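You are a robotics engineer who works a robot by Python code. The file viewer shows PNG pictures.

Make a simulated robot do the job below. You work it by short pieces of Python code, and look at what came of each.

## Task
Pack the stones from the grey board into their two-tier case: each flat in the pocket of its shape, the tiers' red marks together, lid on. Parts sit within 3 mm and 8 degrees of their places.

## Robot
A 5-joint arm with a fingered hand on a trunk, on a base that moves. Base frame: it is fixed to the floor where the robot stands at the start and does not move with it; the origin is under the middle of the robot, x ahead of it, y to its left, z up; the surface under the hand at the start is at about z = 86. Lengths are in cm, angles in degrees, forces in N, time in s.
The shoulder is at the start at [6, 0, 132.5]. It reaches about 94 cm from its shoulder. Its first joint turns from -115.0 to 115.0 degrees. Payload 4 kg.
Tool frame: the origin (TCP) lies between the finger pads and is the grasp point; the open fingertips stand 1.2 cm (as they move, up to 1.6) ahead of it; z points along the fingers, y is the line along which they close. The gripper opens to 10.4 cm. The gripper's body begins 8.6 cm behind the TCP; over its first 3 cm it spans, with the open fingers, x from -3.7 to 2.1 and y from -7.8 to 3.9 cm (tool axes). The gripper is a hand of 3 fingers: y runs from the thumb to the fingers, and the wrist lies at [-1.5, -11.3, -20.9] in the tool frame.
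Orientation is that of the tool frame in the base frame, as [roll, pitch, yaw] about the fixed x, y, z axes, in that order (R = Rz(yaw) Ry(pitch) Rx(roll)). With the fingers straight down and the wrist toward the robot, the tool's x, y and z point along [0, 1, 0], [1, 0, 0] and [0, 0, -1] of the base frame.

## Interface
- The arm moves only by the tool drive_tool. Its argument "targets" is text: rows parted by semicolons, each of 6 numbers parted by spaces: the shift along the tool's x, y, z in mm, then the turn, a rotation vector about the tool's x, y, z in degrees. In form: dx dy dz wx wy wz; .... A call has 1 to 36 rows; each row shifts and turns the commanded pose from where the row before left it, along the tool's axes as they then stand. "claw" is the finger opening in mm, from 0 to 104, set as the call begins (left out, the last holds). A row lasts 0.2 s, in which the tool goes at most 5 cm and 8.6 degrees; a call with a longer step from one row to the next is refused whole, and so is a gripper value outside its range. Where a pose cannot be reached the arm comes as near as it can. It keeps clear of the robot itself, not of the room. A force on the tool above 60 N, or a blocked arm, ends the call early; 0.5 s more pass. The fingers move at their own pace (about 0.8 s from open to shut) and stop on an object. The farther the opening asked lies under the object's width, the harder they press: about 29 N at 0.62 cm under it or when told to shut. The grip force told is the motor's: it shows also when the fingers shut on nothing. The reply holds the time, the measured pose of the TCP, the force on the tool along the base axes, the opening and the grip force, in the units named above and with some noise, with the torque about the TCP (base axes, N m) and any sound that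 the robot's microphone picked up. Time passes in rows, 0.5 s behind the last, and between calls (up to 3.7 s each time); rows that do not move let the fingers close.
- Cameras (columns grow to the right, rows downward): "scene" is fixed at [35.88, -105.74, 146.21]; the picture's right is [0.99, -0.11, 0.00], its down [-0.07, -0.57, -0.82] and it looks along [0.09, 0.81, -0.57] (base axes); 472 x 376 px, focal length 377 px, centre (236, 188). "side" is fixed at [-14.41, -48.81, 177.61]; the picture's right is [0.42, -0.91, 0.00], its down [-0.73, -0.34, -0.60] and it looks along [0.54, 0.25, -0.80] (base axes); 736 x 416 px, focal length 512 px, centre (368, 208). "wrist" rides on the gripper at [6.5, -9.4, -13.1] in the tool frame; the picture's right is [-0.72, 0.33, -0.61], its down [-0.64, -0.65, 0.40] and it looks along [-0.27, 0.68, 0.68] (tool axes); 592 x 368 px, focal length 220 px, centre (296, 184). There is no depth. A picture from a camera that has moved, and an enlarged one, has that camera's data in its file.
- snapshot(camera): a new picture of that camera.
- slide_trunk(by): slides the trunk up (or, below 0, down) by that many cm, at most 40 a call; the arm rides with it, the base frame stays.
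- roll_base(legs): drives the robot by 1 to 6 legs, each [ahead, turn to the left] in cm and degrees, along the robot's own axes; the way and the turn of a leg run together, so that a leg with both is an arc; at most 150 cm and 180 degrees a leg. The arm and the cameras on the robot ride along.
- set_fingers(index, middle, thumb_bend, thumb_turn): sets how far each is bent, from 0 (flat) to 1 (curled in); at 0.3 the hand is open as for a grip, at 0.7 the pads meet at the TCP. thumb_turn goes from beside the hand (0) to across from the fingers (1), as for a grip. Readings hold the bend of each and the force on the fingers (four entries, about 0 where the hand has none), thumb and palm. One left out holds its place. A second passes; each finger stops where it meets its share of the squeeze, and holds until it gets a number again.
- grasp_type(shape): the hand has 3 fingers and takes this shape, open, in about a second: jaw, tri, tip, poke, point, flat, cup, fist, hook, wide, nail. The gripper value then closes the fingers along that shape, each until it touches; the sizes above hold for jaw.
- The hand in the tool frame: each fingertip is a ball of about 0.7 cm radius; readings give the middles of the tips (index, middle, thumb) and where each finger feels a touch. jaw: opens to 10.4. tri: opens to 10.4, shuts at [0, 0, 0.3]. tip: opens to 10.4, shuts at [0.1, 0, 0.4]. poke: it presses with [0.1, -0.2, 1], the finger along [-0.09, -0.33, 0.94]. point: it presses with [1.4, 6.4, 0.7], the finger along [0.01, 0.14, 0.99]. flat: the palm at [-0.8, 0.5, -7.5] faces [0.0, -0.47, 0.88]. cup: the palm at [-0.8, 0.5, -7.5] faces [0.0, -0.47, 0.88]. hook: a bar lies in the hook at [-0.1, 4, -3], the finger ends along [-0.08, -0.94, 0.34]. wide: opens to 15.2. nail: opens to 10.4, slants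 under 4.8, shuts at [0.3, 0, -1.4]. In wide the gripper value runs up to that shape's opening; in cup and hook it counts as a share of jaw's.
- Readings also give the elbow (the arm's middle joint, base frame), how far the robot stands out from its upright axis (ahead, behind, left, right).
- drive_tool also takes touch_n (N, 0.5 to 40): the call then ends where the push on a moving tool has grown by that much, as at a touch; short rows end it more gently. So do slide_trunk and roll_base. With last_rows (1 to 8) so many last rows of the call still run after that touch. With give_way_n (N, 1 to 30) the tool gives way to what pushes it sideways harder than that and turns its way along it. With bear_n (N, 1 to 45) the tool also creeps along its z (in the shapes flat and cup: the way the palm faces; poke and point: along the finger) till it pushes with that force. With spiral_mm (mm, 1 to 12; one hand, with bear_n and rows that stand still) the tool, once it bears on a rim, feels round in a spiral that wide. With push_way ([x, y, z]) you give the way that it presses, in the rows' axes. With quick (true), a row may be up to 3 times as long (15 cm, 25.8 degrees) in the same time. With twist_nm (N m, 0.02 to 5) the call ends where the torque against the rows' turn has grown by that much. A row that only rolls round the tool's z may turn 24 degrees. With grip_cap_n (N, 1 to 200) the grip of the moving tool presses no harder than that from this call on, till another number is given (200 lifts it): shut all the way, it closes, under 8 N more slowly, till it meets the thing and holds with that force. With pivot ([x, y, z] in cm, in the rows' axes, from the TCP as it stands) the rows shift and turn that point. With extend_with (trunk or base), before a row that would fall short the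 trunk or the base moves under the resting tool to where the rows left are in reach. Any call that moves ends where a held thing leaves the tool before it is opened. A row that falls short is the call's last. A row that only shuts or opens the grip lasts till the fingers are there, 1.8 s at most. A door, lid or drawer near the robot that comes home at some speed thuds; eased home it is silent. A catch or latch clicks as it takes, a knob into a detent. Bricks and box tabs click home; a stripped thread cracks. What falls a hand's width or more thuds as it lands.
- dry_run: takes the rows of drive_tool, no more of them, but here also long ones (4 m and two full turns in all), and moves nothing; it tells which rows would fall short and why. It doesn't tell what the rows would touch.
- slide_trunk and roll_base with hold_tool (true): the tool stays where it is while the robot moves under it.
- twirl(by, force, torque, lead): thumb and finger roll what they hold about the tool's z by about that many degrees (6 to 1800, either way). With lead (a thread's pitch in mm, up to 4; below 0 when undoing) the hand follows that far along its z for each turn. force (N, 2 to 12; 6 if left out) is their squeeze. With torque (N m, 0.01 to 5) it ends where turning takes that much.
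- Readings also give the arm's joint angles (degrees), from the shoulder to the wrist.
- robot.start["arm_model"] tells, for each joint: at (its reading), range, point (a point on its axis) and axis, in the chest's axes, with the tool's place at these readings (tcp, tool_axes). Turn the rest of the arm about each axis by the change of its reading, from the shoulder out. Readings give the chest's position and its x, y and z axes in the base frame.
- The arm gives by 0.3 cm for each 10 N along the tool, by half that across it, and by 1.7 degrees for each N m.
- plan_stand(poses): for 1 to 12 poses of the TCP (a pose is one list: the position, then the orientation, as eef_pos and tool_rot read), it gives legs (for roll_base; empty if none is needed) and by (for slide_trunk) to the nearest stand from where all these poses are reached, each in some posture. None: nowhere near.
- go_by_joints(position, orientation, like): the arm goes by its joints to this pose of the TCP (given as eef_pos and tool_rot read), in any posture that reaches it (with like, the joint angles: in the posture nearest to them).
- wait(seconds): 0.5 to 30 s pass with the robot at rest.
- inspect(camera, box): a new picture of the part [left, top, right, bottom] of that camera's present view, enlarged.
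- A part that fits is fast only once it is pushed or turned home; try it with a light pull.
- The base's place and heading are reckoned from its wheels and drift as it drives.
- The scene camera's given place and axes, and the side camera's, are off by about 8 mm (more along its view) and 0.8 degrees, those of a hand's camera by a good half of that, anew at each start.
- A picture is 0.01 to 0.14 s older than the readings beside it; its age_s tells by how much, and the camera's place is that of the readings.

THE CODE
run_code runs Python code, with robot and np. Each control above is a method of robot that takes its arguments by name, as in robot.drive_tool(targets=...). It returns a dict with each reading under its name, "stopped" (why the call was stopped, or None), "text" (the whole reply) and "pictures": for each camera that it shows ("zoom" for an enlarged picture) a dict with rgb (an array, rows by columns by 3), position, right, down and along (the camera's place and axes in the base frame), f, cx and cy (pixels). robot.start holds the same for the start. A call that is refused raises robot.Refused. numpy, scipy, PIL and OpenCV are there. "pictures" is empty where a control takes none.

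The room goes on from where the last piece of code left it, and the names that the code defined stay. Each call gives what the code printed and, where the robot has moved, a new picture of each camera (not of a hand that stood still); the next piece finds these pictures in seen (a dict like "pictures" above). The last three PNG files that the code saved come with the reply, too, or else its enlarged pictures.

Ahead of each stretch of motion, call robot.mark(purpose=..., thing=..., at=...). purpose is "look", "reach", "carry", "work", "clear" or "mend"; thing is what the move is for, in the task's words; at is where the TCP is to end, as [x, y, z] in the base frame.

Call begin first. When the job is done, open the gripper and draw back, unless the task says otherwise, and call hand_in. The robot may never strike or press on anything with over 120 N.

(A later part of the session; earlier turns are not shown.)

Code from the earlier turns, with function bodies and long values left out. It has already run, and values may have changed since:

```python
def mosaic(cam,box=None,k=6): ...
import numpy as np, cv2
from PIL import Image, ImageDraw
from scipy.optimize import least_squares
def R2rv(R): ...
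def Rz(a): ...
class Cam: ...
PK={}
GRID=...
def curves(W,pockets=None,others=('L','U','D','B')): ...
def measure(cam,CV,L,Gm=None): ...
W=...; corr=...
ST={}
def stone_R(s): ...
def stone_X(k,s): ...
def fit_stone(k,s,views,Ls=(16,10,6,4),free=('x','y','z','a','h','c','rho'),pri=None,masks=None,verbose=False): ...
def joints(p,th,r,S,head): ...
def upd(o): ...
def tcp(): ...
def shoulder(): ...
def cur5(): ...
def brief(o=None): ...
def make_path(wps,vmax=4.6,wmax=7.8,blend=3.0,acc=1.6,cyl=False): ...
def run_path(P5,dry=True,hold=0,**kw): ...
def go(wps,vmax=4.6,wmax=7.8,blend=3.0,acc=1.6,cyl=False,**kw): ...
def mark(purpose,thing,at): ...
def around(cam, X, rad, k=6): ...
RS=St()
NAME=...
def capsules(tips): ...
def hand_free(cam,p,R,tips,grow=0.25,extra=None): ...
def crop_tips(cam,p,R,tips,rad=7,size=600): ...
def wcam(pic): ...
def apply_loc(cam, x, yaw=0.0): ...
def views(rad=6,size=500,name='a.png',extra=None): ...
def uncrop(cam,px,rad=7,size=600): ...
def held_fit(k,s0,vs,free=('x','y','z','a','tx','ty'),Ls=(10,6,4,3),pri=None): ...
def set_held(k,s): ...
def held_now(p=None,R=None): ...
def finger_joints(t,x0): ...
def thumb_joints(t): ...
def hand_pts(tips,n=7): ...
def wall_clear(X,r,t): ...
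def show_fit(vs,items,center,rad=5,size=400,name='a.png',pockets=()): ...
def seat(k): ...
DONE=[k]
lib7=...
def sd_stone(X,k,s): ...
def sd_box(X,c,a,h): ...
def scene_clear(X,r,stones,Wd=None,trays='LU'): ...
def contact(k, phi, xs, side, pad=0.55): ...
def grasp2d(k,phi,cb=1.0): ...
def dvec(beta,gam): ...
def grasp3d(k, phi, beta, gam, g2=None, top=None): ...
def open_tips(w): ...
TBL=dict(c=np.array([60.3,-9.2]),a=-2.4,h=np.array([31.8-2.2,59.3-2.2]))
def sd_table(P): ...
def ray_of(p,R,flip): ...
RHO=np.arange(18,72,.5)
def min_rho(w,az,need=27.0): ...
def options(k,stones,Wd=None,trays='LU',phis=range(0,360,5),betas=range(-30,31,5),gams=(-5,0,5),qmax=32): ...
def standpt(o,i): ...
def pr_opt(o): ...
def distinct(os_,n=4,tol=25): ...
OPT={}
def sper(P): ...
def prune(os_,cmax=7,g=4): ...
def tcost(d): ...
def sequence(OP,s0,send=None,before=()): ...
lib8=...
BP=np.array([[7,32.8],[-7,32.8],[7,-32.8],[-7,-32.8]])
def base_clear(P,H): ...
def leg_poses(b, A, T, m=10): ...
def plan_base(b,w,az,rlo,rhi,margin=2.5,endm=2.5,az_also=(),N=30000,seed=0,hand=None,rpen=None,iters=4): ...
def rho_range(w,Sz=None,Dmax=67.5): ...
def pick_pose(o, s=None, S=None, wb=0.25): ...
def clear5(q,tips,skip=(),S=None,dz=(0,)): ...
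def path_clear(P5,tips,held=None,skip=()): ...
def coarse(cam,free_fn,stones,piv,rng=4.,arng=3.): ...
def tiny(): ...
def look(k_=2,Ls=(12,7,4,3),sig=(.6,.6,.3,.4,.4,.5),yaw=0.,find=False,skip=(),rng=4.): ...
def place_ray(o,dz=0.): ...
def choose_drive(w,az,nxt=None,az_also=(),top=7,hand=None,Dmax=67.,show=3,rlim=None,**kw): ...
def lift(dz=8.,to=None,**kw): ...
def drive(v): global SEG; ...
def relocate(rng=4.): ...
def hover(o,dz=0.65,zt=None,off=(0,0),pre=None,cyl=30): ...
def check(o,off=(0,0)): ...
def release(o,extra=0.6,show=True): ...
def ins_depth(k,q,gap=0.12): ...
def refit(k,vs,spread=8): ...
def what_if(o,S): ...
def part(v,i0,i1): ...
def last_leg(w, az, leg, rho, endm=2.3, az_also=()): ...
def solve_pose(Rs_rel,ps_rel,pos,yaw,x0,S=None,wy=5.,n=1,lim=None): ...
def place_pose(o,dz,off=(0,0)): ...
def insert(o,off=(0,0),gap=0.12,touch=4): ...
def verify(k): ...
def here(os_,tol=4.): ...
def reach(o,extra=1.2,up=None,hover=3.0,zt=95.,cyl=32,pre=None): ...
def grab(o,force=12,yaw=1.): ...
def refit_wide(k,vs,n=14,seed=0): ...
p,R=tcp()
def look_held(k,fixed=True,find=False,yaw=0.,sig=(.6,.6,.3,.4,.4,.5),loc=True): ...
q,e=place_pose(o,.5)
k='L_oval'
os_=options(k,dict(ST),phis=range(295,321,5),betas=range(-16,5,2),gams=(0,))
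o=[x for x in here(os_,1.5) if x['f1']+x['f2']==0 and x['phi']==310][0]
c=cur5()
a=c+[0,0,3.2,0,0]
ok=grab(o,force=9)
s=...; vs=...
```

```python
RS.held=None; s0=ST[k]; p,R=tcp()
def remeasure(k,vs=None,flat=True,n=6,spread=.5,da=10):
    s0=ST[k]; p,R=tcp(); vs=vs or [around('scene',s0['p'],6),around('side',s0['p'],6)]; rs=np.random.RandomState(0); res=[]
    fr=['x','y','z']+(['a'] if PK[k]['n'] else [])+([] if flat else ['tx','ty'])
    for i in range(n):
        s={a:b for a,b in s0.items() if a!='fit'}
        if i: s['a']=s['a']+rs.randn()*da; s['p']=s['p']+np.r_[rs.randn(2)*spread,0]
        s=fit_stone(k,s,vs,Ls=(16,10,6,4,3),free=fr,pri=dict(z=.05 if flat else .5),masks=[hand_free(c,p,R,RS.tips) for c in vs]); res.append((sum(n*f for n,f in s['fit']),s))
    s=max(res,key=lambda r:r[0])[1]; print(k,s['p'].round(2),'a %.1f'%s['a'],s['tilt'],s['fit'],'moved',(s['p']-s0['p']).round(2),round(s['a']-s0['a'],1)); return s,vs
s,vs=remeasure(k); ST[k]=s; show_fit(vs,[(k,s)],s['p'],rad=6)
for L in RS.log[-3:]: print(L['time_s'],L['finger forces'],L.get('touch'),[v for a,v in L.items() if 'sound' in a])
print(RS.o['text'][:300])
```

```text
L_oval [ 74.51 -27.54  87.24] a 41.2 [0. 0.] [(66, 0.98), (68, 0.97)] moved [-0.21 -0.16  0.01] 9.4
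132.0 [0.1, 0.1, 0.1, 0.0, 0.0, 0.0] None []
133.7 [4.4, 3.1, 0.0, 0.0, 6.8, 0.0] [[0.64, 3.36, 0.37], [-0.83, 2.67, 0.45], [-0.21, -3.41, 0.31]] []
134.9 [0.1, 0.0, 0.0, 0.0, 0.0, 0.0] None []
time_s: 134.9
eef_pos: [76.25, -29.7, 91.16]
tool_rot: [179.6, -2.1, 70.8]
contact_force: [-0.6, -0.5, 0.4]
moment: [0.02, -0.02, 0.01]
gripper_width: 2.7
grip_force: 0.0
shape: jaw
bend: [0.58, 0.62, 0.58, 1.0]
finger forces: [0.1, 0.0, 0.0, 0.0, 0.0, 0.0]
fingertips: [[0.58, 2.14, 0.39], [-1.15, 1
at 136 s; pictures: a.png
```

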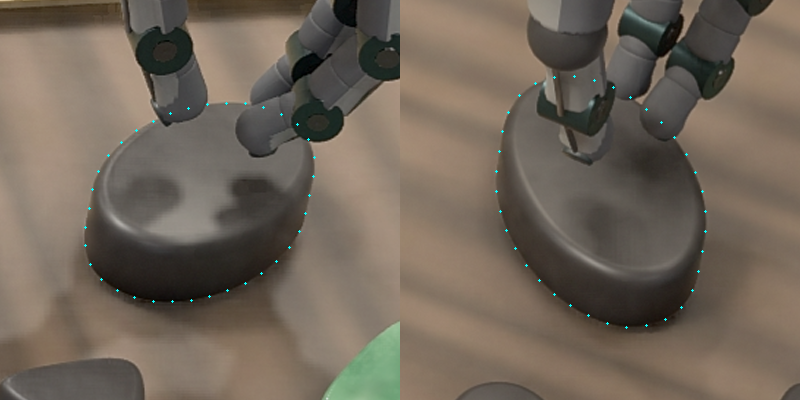

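```python
src=lib7[lib7.index('def grasp3d'):lib7.index('def open_tips')].replace('lim+.1-z[0],lim+.4-z[1]','lim+.0-z[0],lim+.0-z[1]').replace('(0.1 if top is None','(0.2 if top is None'); exec(src)
src=lib7[lib7.index('def options'):lib7.index('def standpt')].replace("(g['q']/12)**2","(g['q']/9)**2+max(0,g['q']-15)**2/8").replace("6*max(0,.6-g['ins'])**2*4","16*max(0,.45-g['ins'])**2").replace("(f1+f2)*1.0","(f1+f2)*1.5"); exec(src)
os_=options(k,dict(ST),phis=range(270,306,3),betas=range(-26,-4,3),gams=(-3,0,3))
os_=[x for x in os_ if x['f1']+x['f2']==0]
for x in distinct(os_,5,4): pr_opt(x); print('  ',np.round(x['d']),x['z'].round(2))
print('here')
for x in here(os_,1.5)[:4]: pr_opt(x); print('  ',np.round(x['d']),x['z'].round(2))
A2=mosaic('side',[60,10,260,170],k=4); CA2=Cam(A2,corr['side']); Image.fromarray((255*(A2['rgb']/255.)**0.7).astype(np.uint8)).save('a.png')
for z in (0,15,30): print(z,CA2.onz([(120-60)*4,(72-10)*4],z),CA2.onz([(133-60)*4,(48-10)*4],z))
```

```text
L_oval c4.1 phi303 b-8 g0 q16 du-0.0 w6.3 ins0.64 f00 az-5/-49 r60/54 m3.55(U_long)/0.18(wallL) S [  3. -23.] [ 6. 53.]
   [ 16. -11. -27.] [1.66 1.42 1.65]
L_oval c4.4 phi297 b-5 g3 q15 du0.1 w6.0 ins0.35 f00 az-15/-58 r62/62 m3.04(U_long)/0.06(wallL) S [  3. -11.] [12. 66.]
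   [ 15.  -8. -22.] [1.26 1.13 1.66]
L_oval c4.6 phi303 b-14 g0 q16 du-0.0 w6.3 ins0.47 f00 az2/-42 r60/46 m3.38(U_long)/0.19(wallL) S [  2. -33.] [ 6. 42.]
   [ 16. -11. -27.] [1.66 1.25 1.59]
L_oval c4.9 phi294 b-11 g0 q14 du0.1 w5.9 ins0.56 f00 az-11/-54 r60/58 m2.76(U_long)/-0.03(wallL) S [  3. -17.] [ 9. 60.]
   [ 14.  -6. -22.] [1.66 1.34 1.62]
L_oval c6.4 phi285 b-11 g0 q9 du0.1 w5.7 ins0.56 f00 az-20/-63 r62/64 m2.16(U_long)/-0.18(wallL) S [ 4. -5.] [15. 72.]
   [  9.  -3. -15.] [1.66 1.34 1.62]
here
L_oval c4.4 phi297 b-5 g3 q15 du0.1 w6.0 ins0.35 f00 az-15/-58 r62/62 m3.04(U_long)/0.06(wallL) S [  3. -11.] [12. 66.]
   [ 15.  -8. -22.] [1.26 1.13 1.66]
L_oval c5.2 phi297 b-5 g0 q15 du0.1 w6.0 ins0.71 f00 az-15/-59 r62/62 m3.19(U_long)/-0.04(wallL) S [  3. -10.] [12. 66.]
   [ 15.  -8. -22.] [1.63 1.49 1.66]
L_oval c5.3 phi291 b-8 g3 q13 du0.1 w5.8 ins0.30 f00 az-17/-60 r62/62 m2.46(U_long)/-0.04(wallL) S [ 4. -9.] [13. 67.]
   [ 13.  -5. -21.] [1.3  1.08 1.66]
L_oval c5.8 phi288 b-11 g3 q12 du0.1 w5.7 ins0.25 f00 az-16/-59 r62/62 m2.18(U_long)/-0.07(wallL) S [  3. -10.] [12. 67.]
   [ 12.  -5. -18.] [1.33 1.03 1.66]
0 [129.46 166.73   0.  ] [148.89 174.37   0.  ]
15 [117.3  148.53  15.  ] [135.1  155.53  15.  ]
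30 [105.15 130.33  30.  ] [121.31 136.68  30.  ]
at 136 s; pictures: a.png
```

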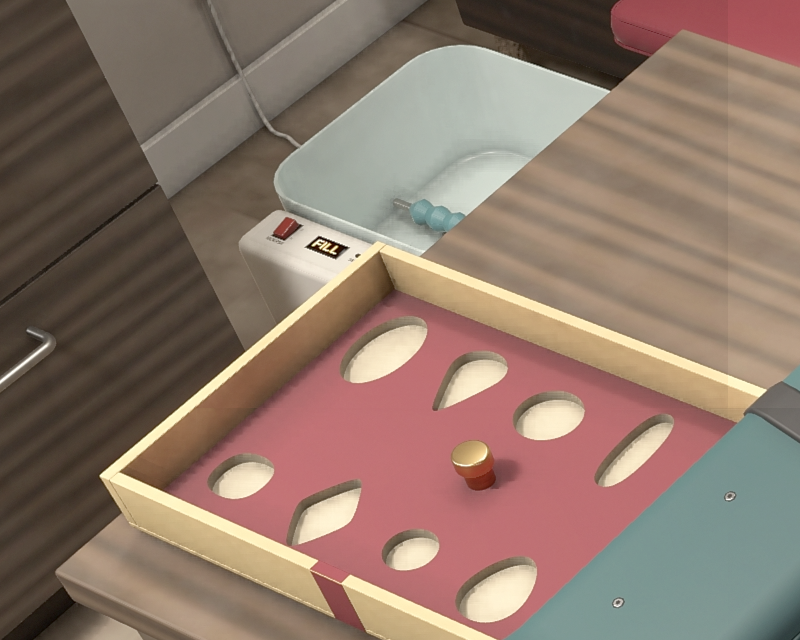

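```python
def base_clear(P,H):
    c=sd_table(P)-28.8; h=np.radians(H); cs,sn=np.cos(h),np.sin(h)
    for a,b in BP: c=np.minimum(c,sd_table(P+np.stack([a*cs-b*sn,a*sn+b*cs],-1)))
    c=np.minimum(c,np.minimum(P[...,1]+125,np.minimum(106-P[...,0],P[...,0]+45)))
    return np.minimum(c,np.minimum(98-P[...,1],np.where(P[...,1]>35,62-P[...,0],99)))
def min_rho(w,az,need=27.0):
    P=w[:2]-RHO[:,None]*[np.cos(np.radians(az)),np.sin(np.radians(az))]; ok=(sd_table(P)>=need)&((P[:,1]<45)|(P[:,0]<55))&(P[:,0]<100)
    return RHO[ok.argmax()] if ok.any() else 99
def sper(P):
    q=(np.asarray(P)-TBL['c'])@Rz(TBL['a'])[:2,:2]; hx,hy=TBL['h']; sg=np.sign(q[1]); y=abs(q[1])
    if y<=hy: return q[1]
    if q[0]<=-hx: return sg*(hy+31*np.arctan2(y-hy,-hx-q[0]))
    return sg*(hy+31*np.pi/2+(q[0]+hx))
o=[x for x in options(k,dict(ST),phis=[294],betas=[-8],gams=(0,)) if x['f1']+x['f2']==0][0]; o['top']=0.28; pr_opt(o)
q,g=pick_pose(o); c=cur5(); pq=q.copy(); pq[2]=c[2]; print(q,g['beta'],g['phi'],g['z'],g['w'],c)
mark('mend',NAME[k],q); RS.claw=round((g['w']+1.2)*10)
run_path(make_path([pq],vmax=1,wmax=4,acc=1),hold=2,claw=RS.claw); brief()
ok=grab(o,force=16)
if ok:
    w,az,yaw,pp,RR=place_ray(o); mark('carry',NAME[k],pp); r=lift(9)
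    if not r['stopped']:
        s,vs=look_held(k); show_fit(vs,[(k,s)],s['p'],rad=6); w,az,yaw,pp,RR=place_ray(o); print(az,min_rho(w,az))
```

```text
L_oval c5.2 phi294 b-8 g0 q14 du0.1 w5.9 ins0.64 f00 az-14/-58 r61/61 m2.85(U_long)/-0.06(wallL) S [  3. -12.] [11. 66.]
[ 74.6  -27.52  88.    37.59  11.69] -7.099956330002833 293.83390949272047 [1.58 1.37 1.58] 5.914467909898795 [ 74.89 -27.52  91.16  37.45   3.69]
t 136.8 stop: None | tcp [ 74.54 -27.41  91.18] th,r [37.6 11.6] yaw_y -24.8 F [-0.1, 0.1, 0.1] w 7.19 grip 0.1 ff [0.1, 0.1, 0.0, 0.1, 0.1, 0.1] base [ -3.4 -13.6  50.7] Sz 119.9
loc [-0.03 -0.07  0.01 -0.14 -0.11  0.08] sd [0.02 0.02 0.01] n 109 inl 0.97 {}
corr [ 0.09 -0.04 -3.19  0.04  0.24] phi 294 beta -7.2 gam -0.0 {'L_oval': 0.38}
t 137.9 stop: None | tcp [ 74.56 -27.49  87.95] th,r [37.6 12. ] yaw_y -25.2 F [0.4, -0.4, -0.2] w 7.19 grip 0.1 ff [0.0, 0.0, 0.0, 0.0, 0.0, 0.0] base [ -3.4 -13.8  50.8] Sz 119.9
t 139.6 stop: None | tcp [ 74.57 -27.51  87.91] th,r [37.6 12. ] yaw_y -25.2 F [0.3, -0.2, -0.2] w 5.19 grip 16.5 ff [9.5, 5.2, 0.1, 0.0, 15.1, 0.0] base [ -3.4 -13.8  50.8] Sz 119.9
tips [[0.6, 3.31, 0.44], [-1.18, 2.98, 0.36], [0.01, -3.62, 0.26]] touch [[0.64, 2.85, 0.45], [-1.03, 2.51, 0.48], [-0.13, -3.21, 0.34]]
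loc [-0.22 -0.08  0.19 -0.01  0.05 -0.29] sd [0.04 0.02 0.02] n 46 inl 0.67 {}
[104, 104, 103, 103, 103, 103, 102, 102, 101, 101]
held [ 74.48 -27.5   87.21] a 42.3 tilt [-0.3  0.1] [(31, 0.42), (63, 0.97), (32, 0.94)] slip [0.16 0.13 0.23] [ 0.1 -0.3 -1.1]
moved [-0.03  0.04 -0.02] turned 1.1
t 141.2 stop: None | tcp [ 74.32 -27.71  97.16] th,r [37.6 11.9] yaw_y -25.2 F [-1.2, -0.3, -3.1] w 5.14 grip 16.1 ff [9.3, 5.2, 0.1, 0.0, 14.8, 0.0] base [ -3.6 -13.9  50.8] Sz 119.9
loc [ 0.24  0.13 -0.2   0.05  0.1   0.04] sd [0.04 0.04 0.02] n 96 inl 0.98 {}
held [ 74.47 -27.5   96.17] a 42.8 tilt [ 0.1 -0.1] [(34, 1.0), (61, 0.97), (34, 1.0)] slip [-0.09 -0.19 -0.1 ] [ 0.1  0.5 -0.6]
-61.284718820683224 62.0
at 141 s; pictures: scene, wrist, side, a.png
```

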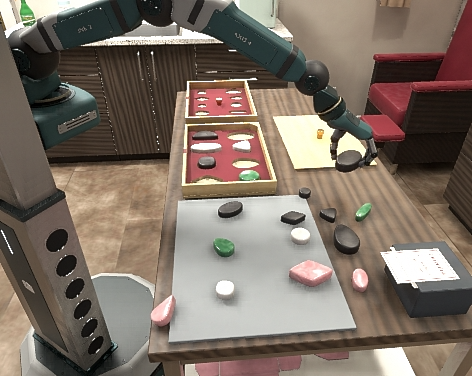

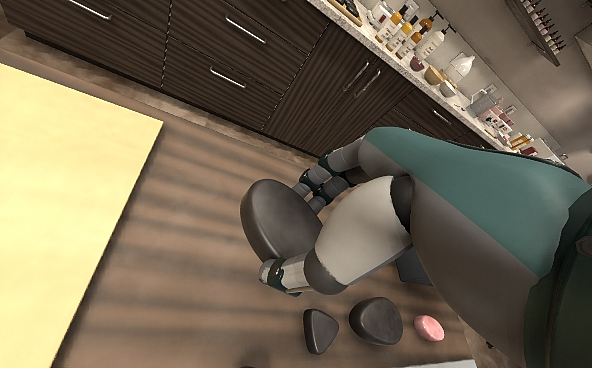

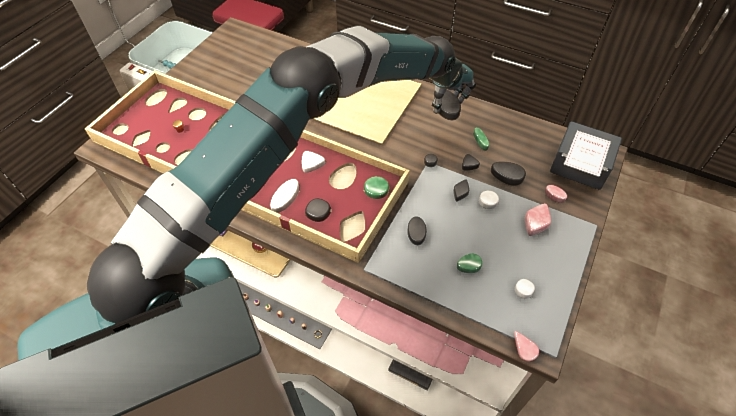

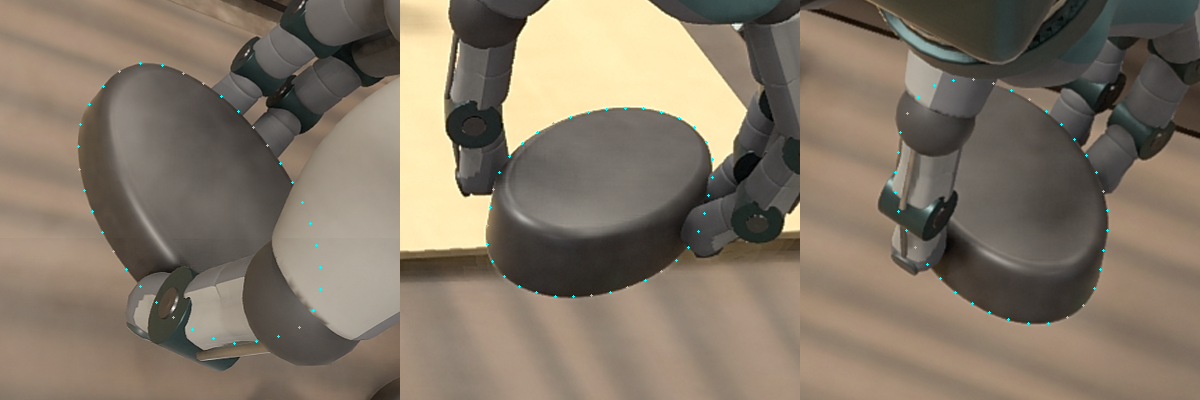

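```python
for kk in ['L_dia','L_egg']: OPT[kk]=options(kk,dict(ST),phis=range(0,360,5),betas=range(-20,21,5),gams=(0,))
OP={kk:prune(OPT[kk]) for kk in ['L_dia','L_egg']}
seq,tot=sequence(OP,sper([14,69]),send=sper([6,35])); print(tot)
for x in seq: pr_opt(x)
for kk in OP:
    for x in distinct(OPT[kk],7,14): pr_opt(x)
v=choose_drive(w,az-1.5,nxt=None,margin=3.5,endm=3.,Dmax=67.5); tiny()
```

```text
19.44760587439277
L_dia c1.4 phi65 b-10 g0 q4 du0.1 w5.0 ins0.58 f00 az71/76 r27/62 m4.09(U_round)/0.09(wallL) S [ 47. -93.] [ 23. -92.]
L_egg c2.9 phi300 b-10 g0 q14 du-0.1 w5.8 ins0.58 f00 az42/-49 r52/54 m3.65(U_long)/0.75(L_round) S [ 22. -91.] [ 5. 37.]
L_dia c0.4 phi60 b5 g0 q5 du0.1 w5.0 ins0.73 f00 az46/51 r38/50 m4.07(U_round)/0.32(wallL) S [ 24. -92.] [  1. -68.]
L_dia c0.9 phi60 b-10 g0 q5 du0.1 w5.0 ins0.58 f00 az66/71 r28/61 m4.35(U_round)/0.19(wallL) S [ 43. -93.] [ 17. -90.]
L_dia c1.6 phi50 b10 g0 q10 du-0.0 w5.3 ins0.58 f00 az30/35 r45/34 m4.57(U_round)/0.76(wallL) S [  9. -84.] [  2. -46.]
L_dia c2.1 phi245 b10 g0 q4 du0.1 w5.0 ins0.58 f10 az45/50 r63/48 m5.10(U_round)/0.25(wallL) S [ 21. -91.] [  1. -65.]
L_dia c2.4 phi125 b15 g0 q8 du0.1 w5.1 ins0.44 f00 az99/104 r27/64 m4.12(U_round)/0.10(wallL) S [ 63. -94.] [ 57. -93.]
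L_dia c2.4 phi240 b-10 g0 q5 du0.1 w5.0 ins0.58 f10 az66/71 r54/61 m5.12(U_round)/0.19(wallL) S [ 38. -93.] [ 17. -90.]
L_dia c2.6 phi125 b-10 g0 q8 du0.1 w5.1 ins0.58 f01 az131/-44 r41/63 m3.61(U_round)/0.55(wallL) S [ 94. -94.] [ 5. 17.]
L_egg c2.5 phi295 b-10 g0 q12 du-0.2 w5.6 ins0.58 f00 az37/-54 r56/61 m4.06(U_long)/0.61(L_round) S [ 16. -89.] [ 6. 46.]
L_egg c4.0 phi305 b-15 g0 q16 du-0.0 w5.9 ins0.44 f00 az53/-38 r43/44 m3.36(U_long)/0.90(L_round) S [ 37. -93.] [ 5. 21.]
L_egg c4.3 phi60 b20 g0 q14 du0.1 w5.8 ins0.30 f00 az125/33 r42/45 m1.94(U_round)/0.75(L_tri) S [ 99. -92.] [  2. -43.]
L_egg c4.8 phi185 b10 g0 q9 du0.1 w7.7 ins0.58 f11 az81/-10 r60/60 m0.53(U_tri)/0.18(wallL) S [ 61. -93.] [ 4. -3.]
L_egg c4.8 phi185 b-10 g0 q9 du0.1 w7.7 ins0.58 f11 az107/16 r62/62 m0.54(U_tri)/0.17(wallL) S [ 81. -94.] [  3. -23.]
L_egg c6.3 phi175 b15 g0 q13 du0.1 w7.7 ins0.44 f11 az65/-26 r64/64 m0.91(U_tri)/0.22(wallL) S [ 47. -93.] [ 4. 11.]
L_egg c7.2 phi45 b20 g0 q18 du-0.2 w6.4 ins0.30 f00 az110/18 r39/38 m2.54(U_tri)/0.87(wallL) S [ 85. -95.] [  3. -27.]
199 199 [[-9.0, 20.0], [6.0, 20.0], [59.0, 0.0], [33.0, -63.0]] [ 8. 71. 28.] rho 66.8 of 66.8
208 208 [[-9.0, 23.0], [10.0, 18.0], [64.0, -2.0], [27.0, -76.0]] [ 8. 72. 15.] rho 66.8 of 66.8
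214 214 [[-11.0, 25.0], [7.0, 14.0], [71.0, 2.0], [26.0, -92.0]] [ 9. 70. -2.] rho 63.1 of 66.8
at 141 s; pictures: z.png
```

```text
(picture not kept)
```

```python
mark('carry',NAME[k],pp)
v1=part(v,0,3); print(v1['end'],v1['minclear']); drive(v1); inl=relocate()
s,vs=look_held(k,fixed=False,loc=False); w,az,yaw,pp,RR=place_ray(o); print(az)
v2=last_leg(w,az-.5,v['legs'][3],65.5,endm=2.8); tiny()
```

```text
[-7.76 43.64 91.  ] 3.3906184470197402
odo [-9.5 44.1 92.3] planned [-7.8 43.6 91. ] t 146.6 stop None
base [-7.8 43.6 91. ] clear 7.5
held [60.62 83.44 96.  ] a 83.2 tilt [2.6 0.8] [(36, 1.0)] slip [-0.02  0.    0.02] [-0.1  2.5 -0.1]
-64.64110287517434
last leg [ 36.9 -70.4] miss -0.0 drho 0.6 minclear 2.8
at 147 s; pictures: scene, wrist, side, z.png
```

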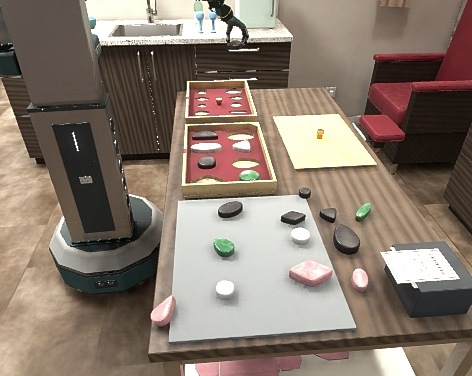

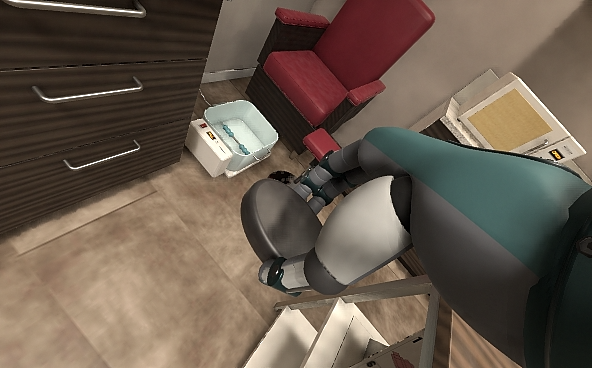

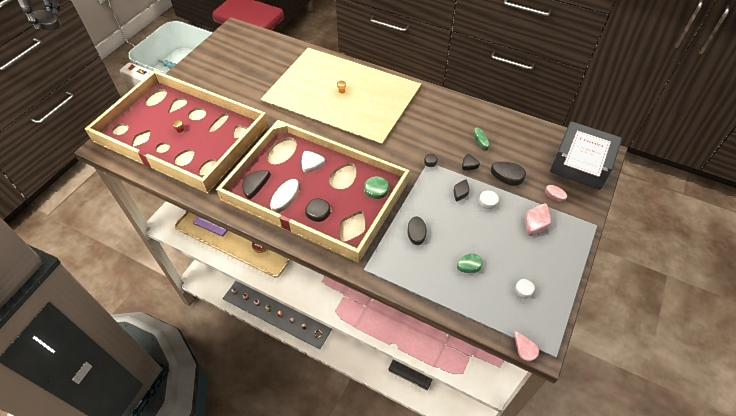

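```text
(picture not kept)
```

```python
p,R=tcp(); s0=held_now(); c1=around('scene',s0['p'],7); best=None
for dx in(-1.5,0,1.5):
    for dy in(-3,0,3):
        s=dict(s0); s['p']=s0['p']+[dx,dy,0]; t=fit_stone(k,{a:b for a,b in s.items() if a!='fit'},[c1],free=['x','y'],Ls=(14,8,4,3)); sc=t['fit'][0][0]*t['fit'][0][1]
        if best is None or sc>best[0]: best=(sc,t)
print(best[0],best[1]['p']-s0['p'])
def seated_report(ks,cams_=('side','scene'),img=True):
    ims=[]
    for kk in ks:
        s0=seat(kk); s0['a']=ST[kk]['a']; zin=W[kk[0]+'in']; t=kk[0]; vs=[around(c,s0['p'],4.5) for c in cams_]; ms=[]
        for c in vs:
            V=stone_X(kk,s0); uvV=c.proj(V)
            def m(P,c=c,V=V,uvV=uvV):
                i=np.linalg.norm(uvV[None]-P[:,None],axis=2).argmin(1); X=c.onz(P,W[t+'z']); Q=(X-[W[t+'x'],W[t+'y'],0])@Rz(W[t+'a'])
                cen=c.proj(s0['p']+[0,0,s0['h']/2]); up=c.proj(s0['p']+[0,0,5])-cen; up/=np.linalg.norm(up); d=P-cen; d/=np.linalg.norm(d,axis=1,keepdims=True)
                return (d@up>-0.05)&(Q[:,0]>-W['hx']+W['wall']+.1)&(Q[:,1]>-W['hy']+W['wall']+.1)
            ms.append(m)
        fr=['x','y','z','tx','ty']+(['a'] if PK[kk]['n'] else [])
        s=fit_stone(kk,{a:b for a,b in s0.items() if a!='fit'},vs,Ls=(8,5,3),free=fr,pri=dict(x=.2,y=.2,z=.3,tx=4,ty=4,a=4),masks=ms)
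        print(kk,'off',(s['p']-s0['p']).round(2),'yaw %.1f'%(s['a']-s0['a']),'tilt',s['tilt'].round(1),s['fit'])
seated_report(DONE)
cs=around('side',[45.5,-7.4,88],19,k=4); Image.fromarray(cs.top(31,60,-27,13,89.1,22)).save('a.png')
```

```text
58.099999999999994 [-0.47  0.33  0.  ]
L_round off [-0.07  0.02  0.03] yaw 0.0 tilt [ 0.8 -0.2] [(34, 1.0), (32, 1.0)]
L_sq off [0.09 0.07 0.01] yaw -0.5 tilt [ 1.5 -0.5] [(35, 1.0), (32, 1.0)]
L_long off [0.06 0.1  0.14] yaw -0.5 tilt [-0.6 -0.1] [(37, 1.0), (36, 1.0)]
L_half off [-0.1   0.01  0.08] yaw -0.3 tilt [ 0.8 -0.1] [(33, 1.0), (29, 1.0)]
L_tri off [-0.1   0.11  0.08] yaw 0.3 tilt [0.2 0. ] [(34, 1.0), (32, 1.0)]
at 147 s; pictures: a.png
```

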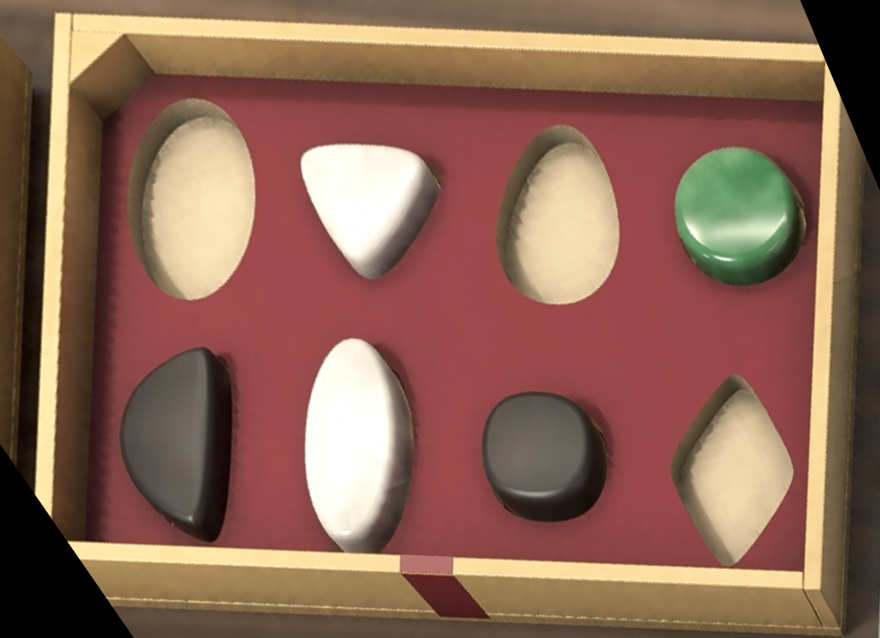

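```python
RS.et[:2]+=[-.3,.2]; v2=last_leg(w,az-.3,v2['legs'][0],65.8,endm=2.8)
drive(v2); inl=relocate(); assert inl>0.7
s,vs=look_held(k,fixed=False,loc=False); q=what_if(o,shoulder())
q,e=place_pose(o,0.65,(0,-.08)); d,zb=ins_depth(k,q); print(q,e,d,zb)
for dz in (0,.5,.9,d): print(round(dz,2),clear5(q,RS.tips,skip=[k],dz=(-dz,)))
tiny()
```

```text
last leg [ 36.8 -71.4] miss -0.0 drho 0.1 minclear 2.8
odo [10.9 71.6 16.7] planned [11.6 72.2 19.6] t 150.5 stop None
coarse [-3.   -0.25] 0.0 score 89 med 32 n 300
loc [-0.2   0.19 -0.14 -0.48  0.12  0.44] sd [0.07 0.05 0.07] n 82 inl 0.90 {}
base [ 7.9 71.7 20.1] clear 5.0
held [68.08 20.09 95.76] a 13.0 tilt [ 1.2 -0.6] [(35, 1.0)] slip [0.07 0.01 0.04] [ 0.6 -1.7 -0.6]
q [51.7  4.9 89.4 37.9 10.8] err [ 0.2 -0.4  0. ] {'L_tri': 0.76, 'wallL': -0.08} {'q1': 62.6, 'q2': 76.8, 'q4': 42.1, 'q6': 23.3, 'q7': 10.8, 'D': 67.4}
[51.73  4.78 90.59 37.85 10.71] [ 0.21 -0.41  0.01] 1.246433925851723 0.620373853230106
0 {'wallL': 0.19}
0.5 {'wallL': 0.19}
0.9 {'L_tri': 0.95, 'wallL': 0.14}
1.25 {'L_tri': 0.71, 'wallL': 0.07}
at 151 s; pictures: scene, wrist, side, z.png
```

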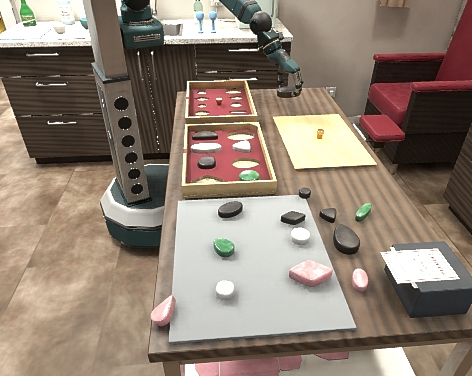

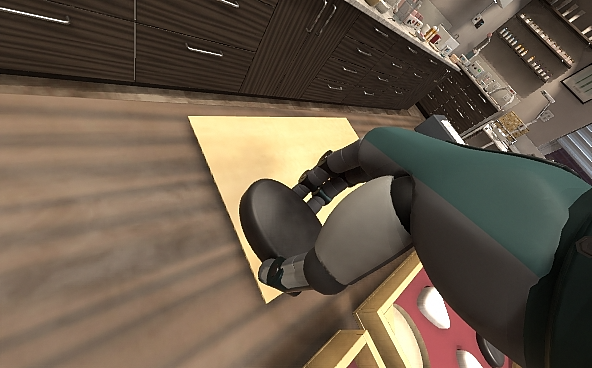

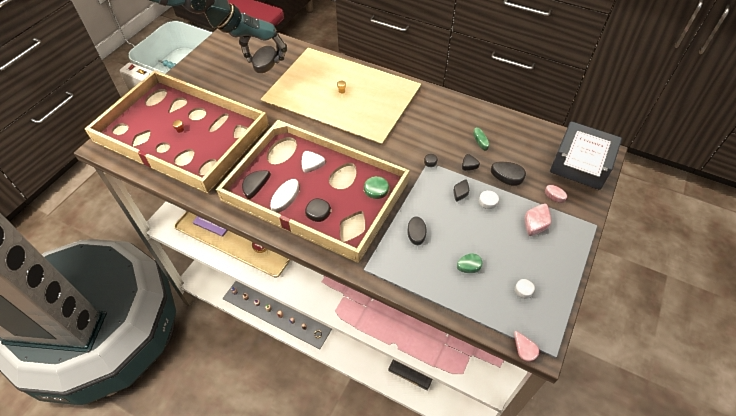

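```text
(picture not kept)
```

```python
s=hover(o,dz=1.7,off=(0,-.08))
q,e=place_pose(o,0.65,(0,-.08)); print(q-cur5(),e,joints(q[:3],q[3],q[4],shoulder(),0)['D'])
```

```text
hover [51.7  4.8 91.6 37.9 10.7] err [ 0.2 -0.4  0. ] path {'wallL': 0.53} in {'L_tri': 0.71, 'wallL': 0.07} depth 0.63 D 67.2
t 152.8 stop: None | tcp [51.76  4.82 91.81] th,r [37.9 10.6] yaw_y -71.1 F [-0.5, -0.1, -0.8] w 4.97 grip 15.8 ff [9.8, 4.7, 0.0, 0.0, 14.6, 0.1] base [ 7.9 71.7 20.1] Sz 119.9
loc [-0.24  0.18  0.43  0.17  0.06 -0.41] sd [0.05 0.01 0.03] n 376 inl 0.61 {'sU_ell': 0.5, 'sU_small': 0.5, 'sU_dia': 0.4}
[72, 69, 67, 66, 63, 63, 62, 58, 57, 47]
held [51.71  5.11 91.46] a -5.8 tilt [-5.1  5.4] [(35, 0.74), (46, 0.72), (17, 0.76)] slip [ 0.14  0.05 -0.05] [-3.7 -7.   3.1]
to pocket [ 0.08 -0.21] yaw 3.4
[ 0.23 -0.16 -1.72 -1.95 -3.44] [-4.65  7.75 -0.25] 68.40673860889396
at 153 s; pictures: scene, wrist, side, a.png
```

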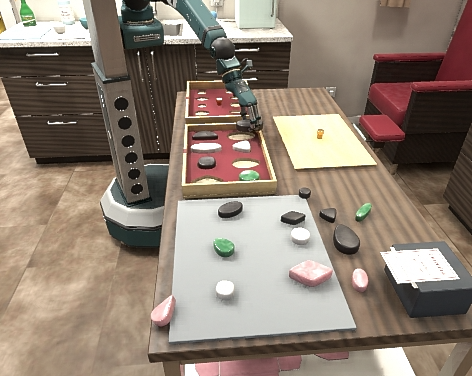

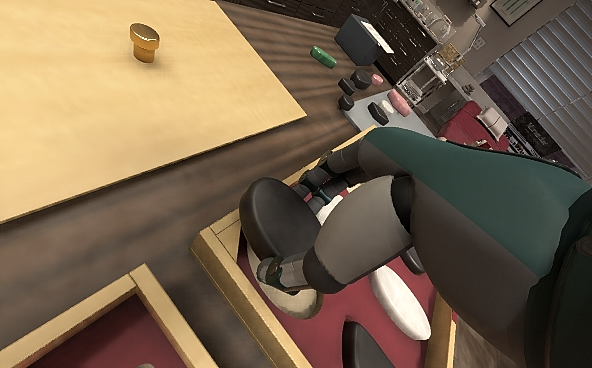

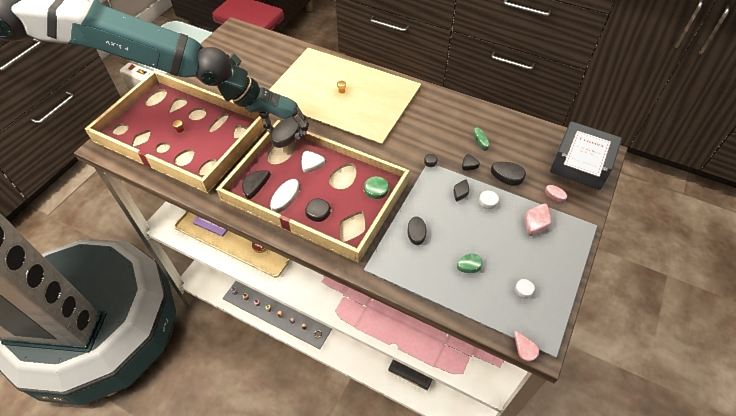

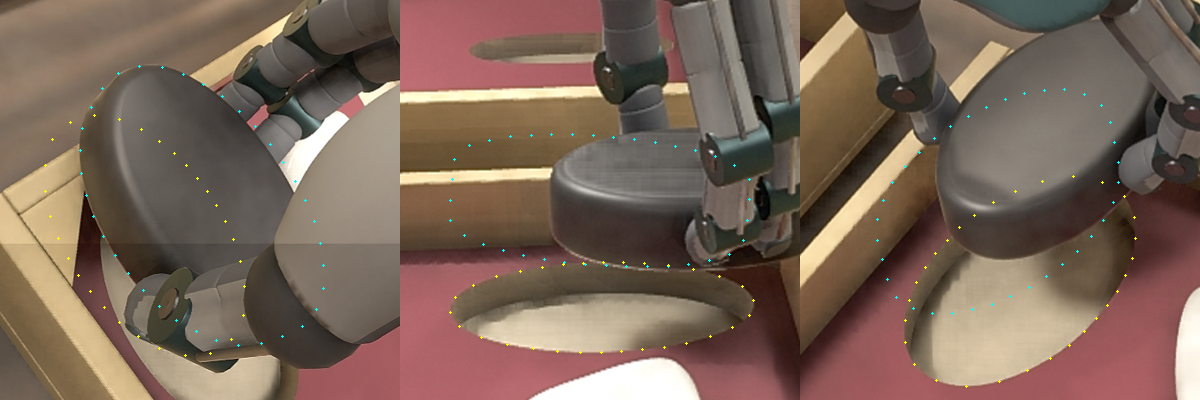

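```python
prev=RS.held
L=[x for x in RS.log]; print([ (x['time_s'],x['contact_force']) for x in L[-5:]])
inl=relocate(5)
p,R=tcp(); vs=[wcam(mosaic('wrist',[200,140,395,330],k=3)),around('scene',p,5.5),around('side',p,5.5)]
s=refit_wide(k,vs); print(s); set_held(k,s); show_fit(vs,[(k,s)],s['p'],rad=7,pockets=[k])
X=stone_X(k,s); print('stone to wall',scene_clear(X,np.zeros(len(X)),{}), clear5(cur5(),RS.tips,skip=[k]))
def tray_fit(t,cams_=('side','scene'),keys=None):
    c0=np.array([W[t+'x'],W[t+'y'],W[t+'z']]); vs=[around(c,c0,21,k=4) for c in cams_]; p,R=tcp(); ms=[hand_free(c,p,R,RS.tips) for c in vs]
    keys=keys or [t+'x',t+'y',t+'a']; Wx=dict(W); pk=[j for j in GRID if j[0]==t and j not in DONE]
    for L in (8,4,3):
        CV=curves(Wx,pk,(t,)); ME=[{kk:tuple(a[m(v[1])] for a in v) for kk,v in measure(c,CV,L).items()} for c,m in zip(vs,ms)]
        def r(x):
            CVx=curves(dict(Wx,**dict(zip(keys,x))),pk,(t,)); e=np.concatenate([((c.proj(CVx[n][0][i])-uv)*nn).sum(1) for c,M in zip(vs,ME) for n,(i,uv,nn) in M.items()])/max(.5,L/6)
            return np.sign(e)*np.sqrt(np.log1p(e**2))
        so=least_squares(r,[Wx[a] for a in keys]); Wx.update(zip(keys,so.x))
    print('tray',t,{a:round(float(Wx[a]-W[a]),2) for a in keys},'inl %.2f'%np.mean(np.abs(so.fun)<1)); return Wx
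_=tray_fit('L')
```

```text
[(139.6, [0.3, -0.2, -0.2]), (141.2, [-1.2, -0.3, -3.1]), (146.6, [0.2, 0.6, -3.1]), (150.5, [-0.7, -0.5, -2.6]), (152.8, [-0.5, -0.1, -0.8])]
coarse [2.75 0.  ] 0.0 score 347 med 172 n 749
loc [ 0.28 -0.13 -0.04  0.09  0.02 -0.25] sd [0.01 0.01 0.02] n 592 inl 0.94 {}
base [11.  71.9 19.8] clear 3.0
[121, 120, 117, 117, 116, 116, 116, 116, 115, 115, 115, 115, 115, 114]
{'p': array([54.65,  5.03, 91.42]), 'a': np.float64(-4.05654839982305), 'h': 2.27, 'c': 0.165, 'rho': 0.41, 'tilt': array([-0.59, -0.81]), 'fit': [(35, 0.89), (56, 0.95), (39, 0.95)]}
stone to wall {'wallL': np.float64(0.07874304308222602), 'key': np.float64(0.07888890913777004), 'wallU': np.float64(5.488467628616734), 'knob': np.float64(23.157638125165622)} {'wallL': 0.94}
tray L {'Lx': -0.0, 'Ly': -0.0, 'La': 0.01} inl 0.95
at 153 s; pictures: a.png
```

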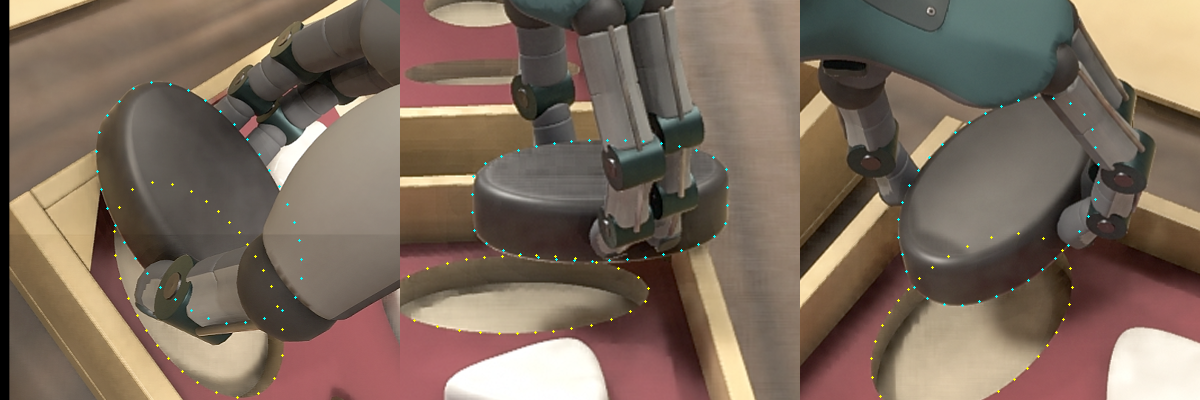

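```python
src=lib8[lib8.index('def coarse'):].replace("m=sc.argmax();","sc=sc*(1-0.012*(D**2).sum(1)-0.012*a*a); m=sc.argmax();"); exec(src)
c=cur5(); q,e=place_pose(o,1.0,(0,-.08)); print(q,e)
a=c+[-.3,0,.6,0,0]; b=np.r_[q[:2],c[2]+.5,q[3:]]
P5=make_path([a,b,q],vmax=1.2,acc=.7,blend=.6); print(path_clear(P5,RS.tips,RS.held))
mark('mend',NAME[k],q); run_path(P5); brief(); s=check(o,(0,-.08))
```

```text
[51.75  4.75 90.88 36.91  6.51] [-0.81  1.75 -0.05]
{'wallL': 0.26, 'key': 0.25}
t 154.4 stop: None | tcp [51.76  4.63 90.81] th,r [36.7  6.6] yaw_y -69.8 F [0.2, -0.3, -2.1] w 4.97 grip 16.2 ff [9.5, 5.3, 0.0, 0.1, 14.9, 0.0] base [11.  71.9 19.8] Sz 119.9
loc [ 0.02  0.18 -0.13  0.05 -0.02  0.08] sd [0.01 0.01 0.02] n 664 inl 0.91 {}
[127, 127, 125, 125, 124, 124, 124, 124, 90, 69]
held [51.77  4.97 89.89] a -1.9 tilt [0.5 3.1] [(33, 0.94), (56, 1.0), (40, 1.0)] slip [-0.06 -0.02 -0.01] [ 1.5 -0.7 -0.5]
to pocket [ 0.01 -0.07] yaw -0.5
at 154 s; pictures: scene, wrist, side, a.png
```

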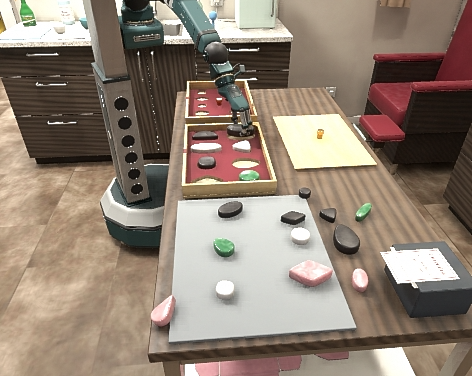

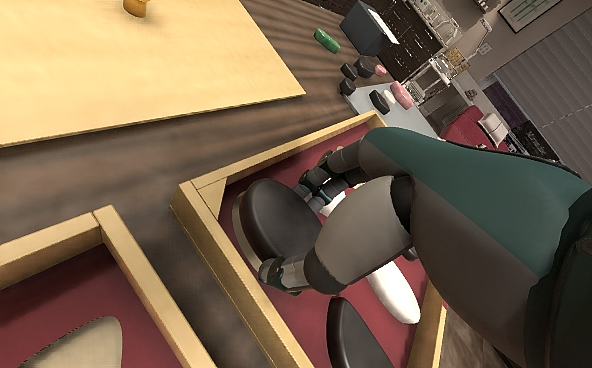

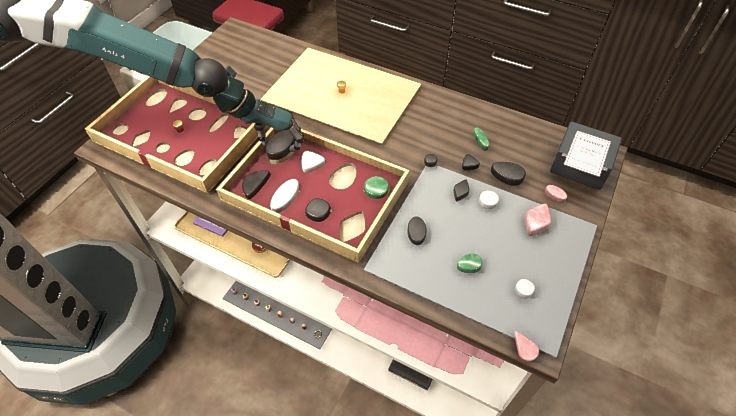

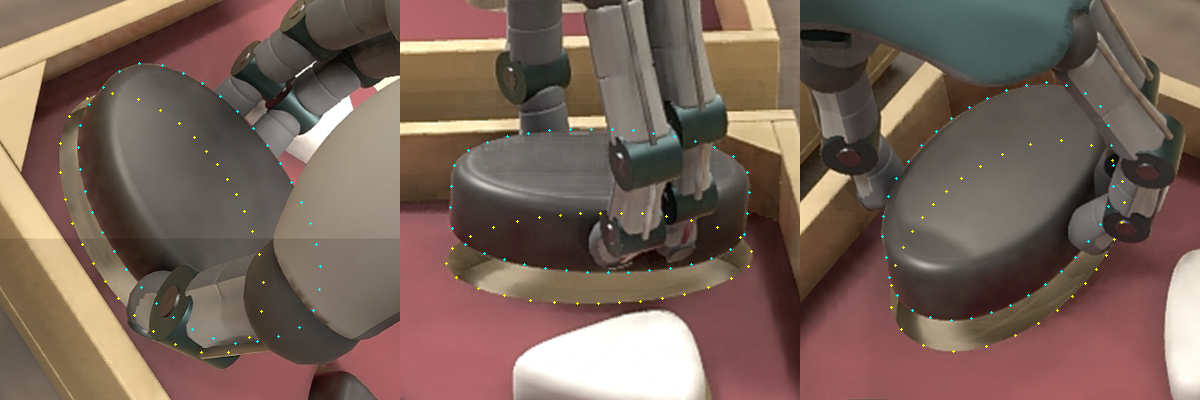

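```python
def release(o,extra=0.6,show=True,claw=None):
    k=o['k']; p,R=tcp(); mark('clear',NAME[k],p+[0,0,7])
    if claw is None: claw=round(20*(max(-RS.tips[2,1],RS.tips[0,1],RS.tips[1,1])+0.22+extra/2-0.78))
    upd(robot.drive_tool(targets='0 0 0 0 0 0',claw=claw)); RS.claw=claw; brief(); print(RS.tips.tolist())
    yaw=place_ray(o)[2]; RS.held=None; ST[k]=seat(k); ST[k]['a']=yaw
    if k not in DONE: DONE.append(k)
    if show: verify(k)
mark('carry',NAME[k],tcp()[0]-[0,0,1.3]); r=insert(o,off=(0,-.05)); print(RS.tips.tolist())
if RS.short<0.3: release(o,claw=58)
```

```text
insert [ 0.02 -0.01 -1.27  1.78  0.65] err [-0.8  1.8 -0.1] depth 0.62 {'L_tri': 0.83, 'wallL': 0.1}
t 155.7 stop: None | tcp [51.84  4.77 89.45] th,r [38.3  7.3] yaw_y -70.4 F [-0.3, 0.7, -2.3] w 4.97 grip 16.0 ff [9.3, 5.2, 0.0, 0.0, 15.2, 0.0] base [11.  72.1 19.8] Sz 119.9
reached dz 0.05 dF [-0.5  1.  -0.2]
[[0.54, 3.28, 0.45], [-1.08, 2.85, 0.41], [0.0, -3.53, 0.32]]
t 156.8 stop: None | tcp [51.77  4.78 89.63] th,r [38.5  7.1] yaw_y -70.3 F [-0.3, -4.4, -0.4] w 5.84 grip 0.0 ff [0.0, 0.0, 0.1, 0.1, 4.5, 0.0] base [11.  72.1 19.8] Sz 119.9
[[0.56, 3.54, 0.37], [-1.09, 3.15, 0.38], [0.02, -3.8, 0.38]]
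at 157 s; pictures: scene, wrist, side, a.png
```

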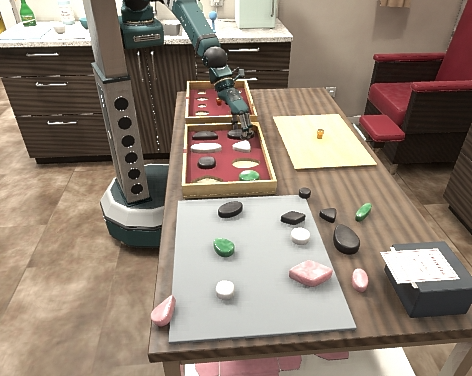

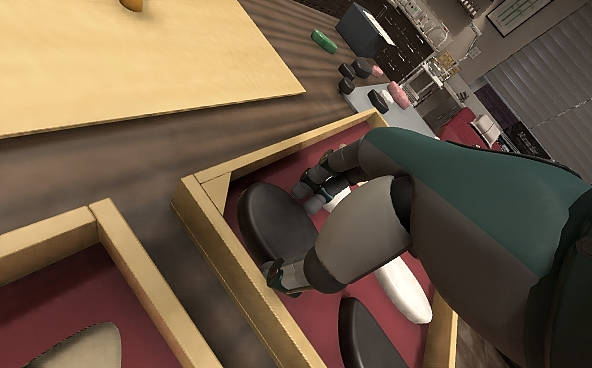

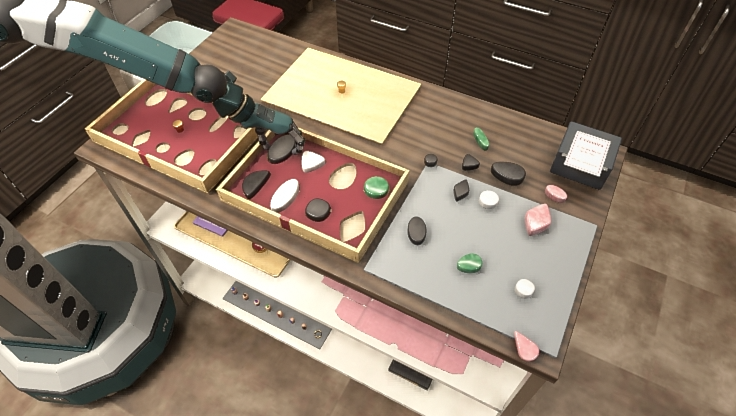

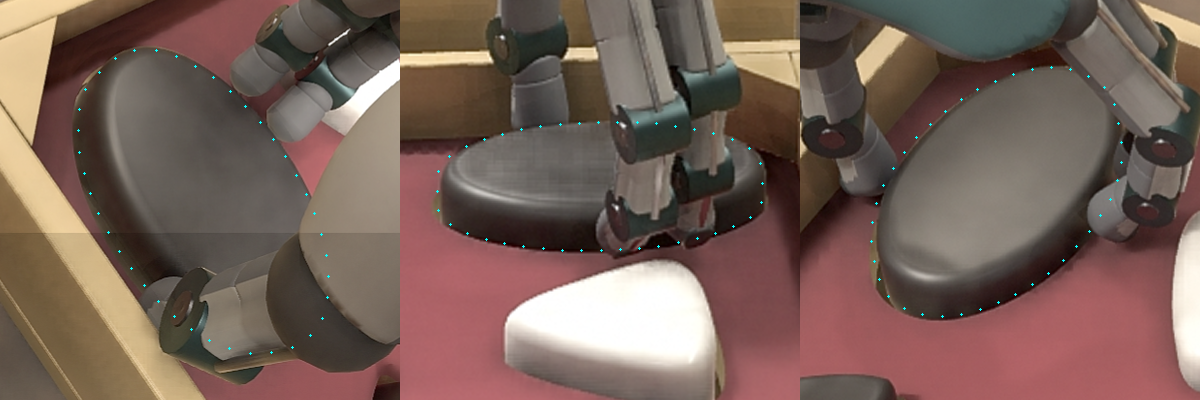

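```python
c=cur5(); go([c+[0,-.2,.5,0,0],c+[0,-.35,3,0,0],c+[-1,2,9,0,0]],vmax=3,acc=.8,blend=.4); brief(); look(yaw=1.)
o=[x for x in OPT['L_dia'] if x['phi']==60 and x['beta']==-10 and x['f1']+x['f2']==0][0]; pr_opt(o); k=o['k']
v=choose_drive(o['w1'],o['az1'],nxt=(o['w2'],o['az2']),margin=6,endm=5.0,top=10); tiny()
```

```text
t 158.5 stop: None | tcp [50.87  6.8  98.52] th,r [38.6  7.2] yaw_y -70.3 F [0.6, 0.1, -0.4] w 5.93 grip 0.1 ff [0.1, 0.0, 0.0, 0.0, 0.0, 0.0] base [11.  72.1 19.8] Sz 119.9
loc [-0.03 -0.06 -0.09  0.01  0.01 -0.02] sd [0.01 0.   0.01] n 851 inl 0.95 {}
L_dia c0.9 phi60 b-10 g0 q5 du0.1 w5.0 ins0.58 f00 az66/71 r28/61 m4.35(U_round)/0.19(wallL) S [ 43. -93.] [ 17. -90.]
309 364 [[-17.0, 35.0], [-23.0, 25.0], [-92.0, 14.0], [-92.0, 68.0]] [  38. -119.  162.] rho 55.2 of 66.1
310 366 [[-17.0, 34.0], [-24.0, 27.0], [-102.0, 17.0], [-82.0, 68.0]] [  38. -119.  165.] rho 54.9 of 66.1
at 159 s; pictures: scene, wrist, side, z.png
```

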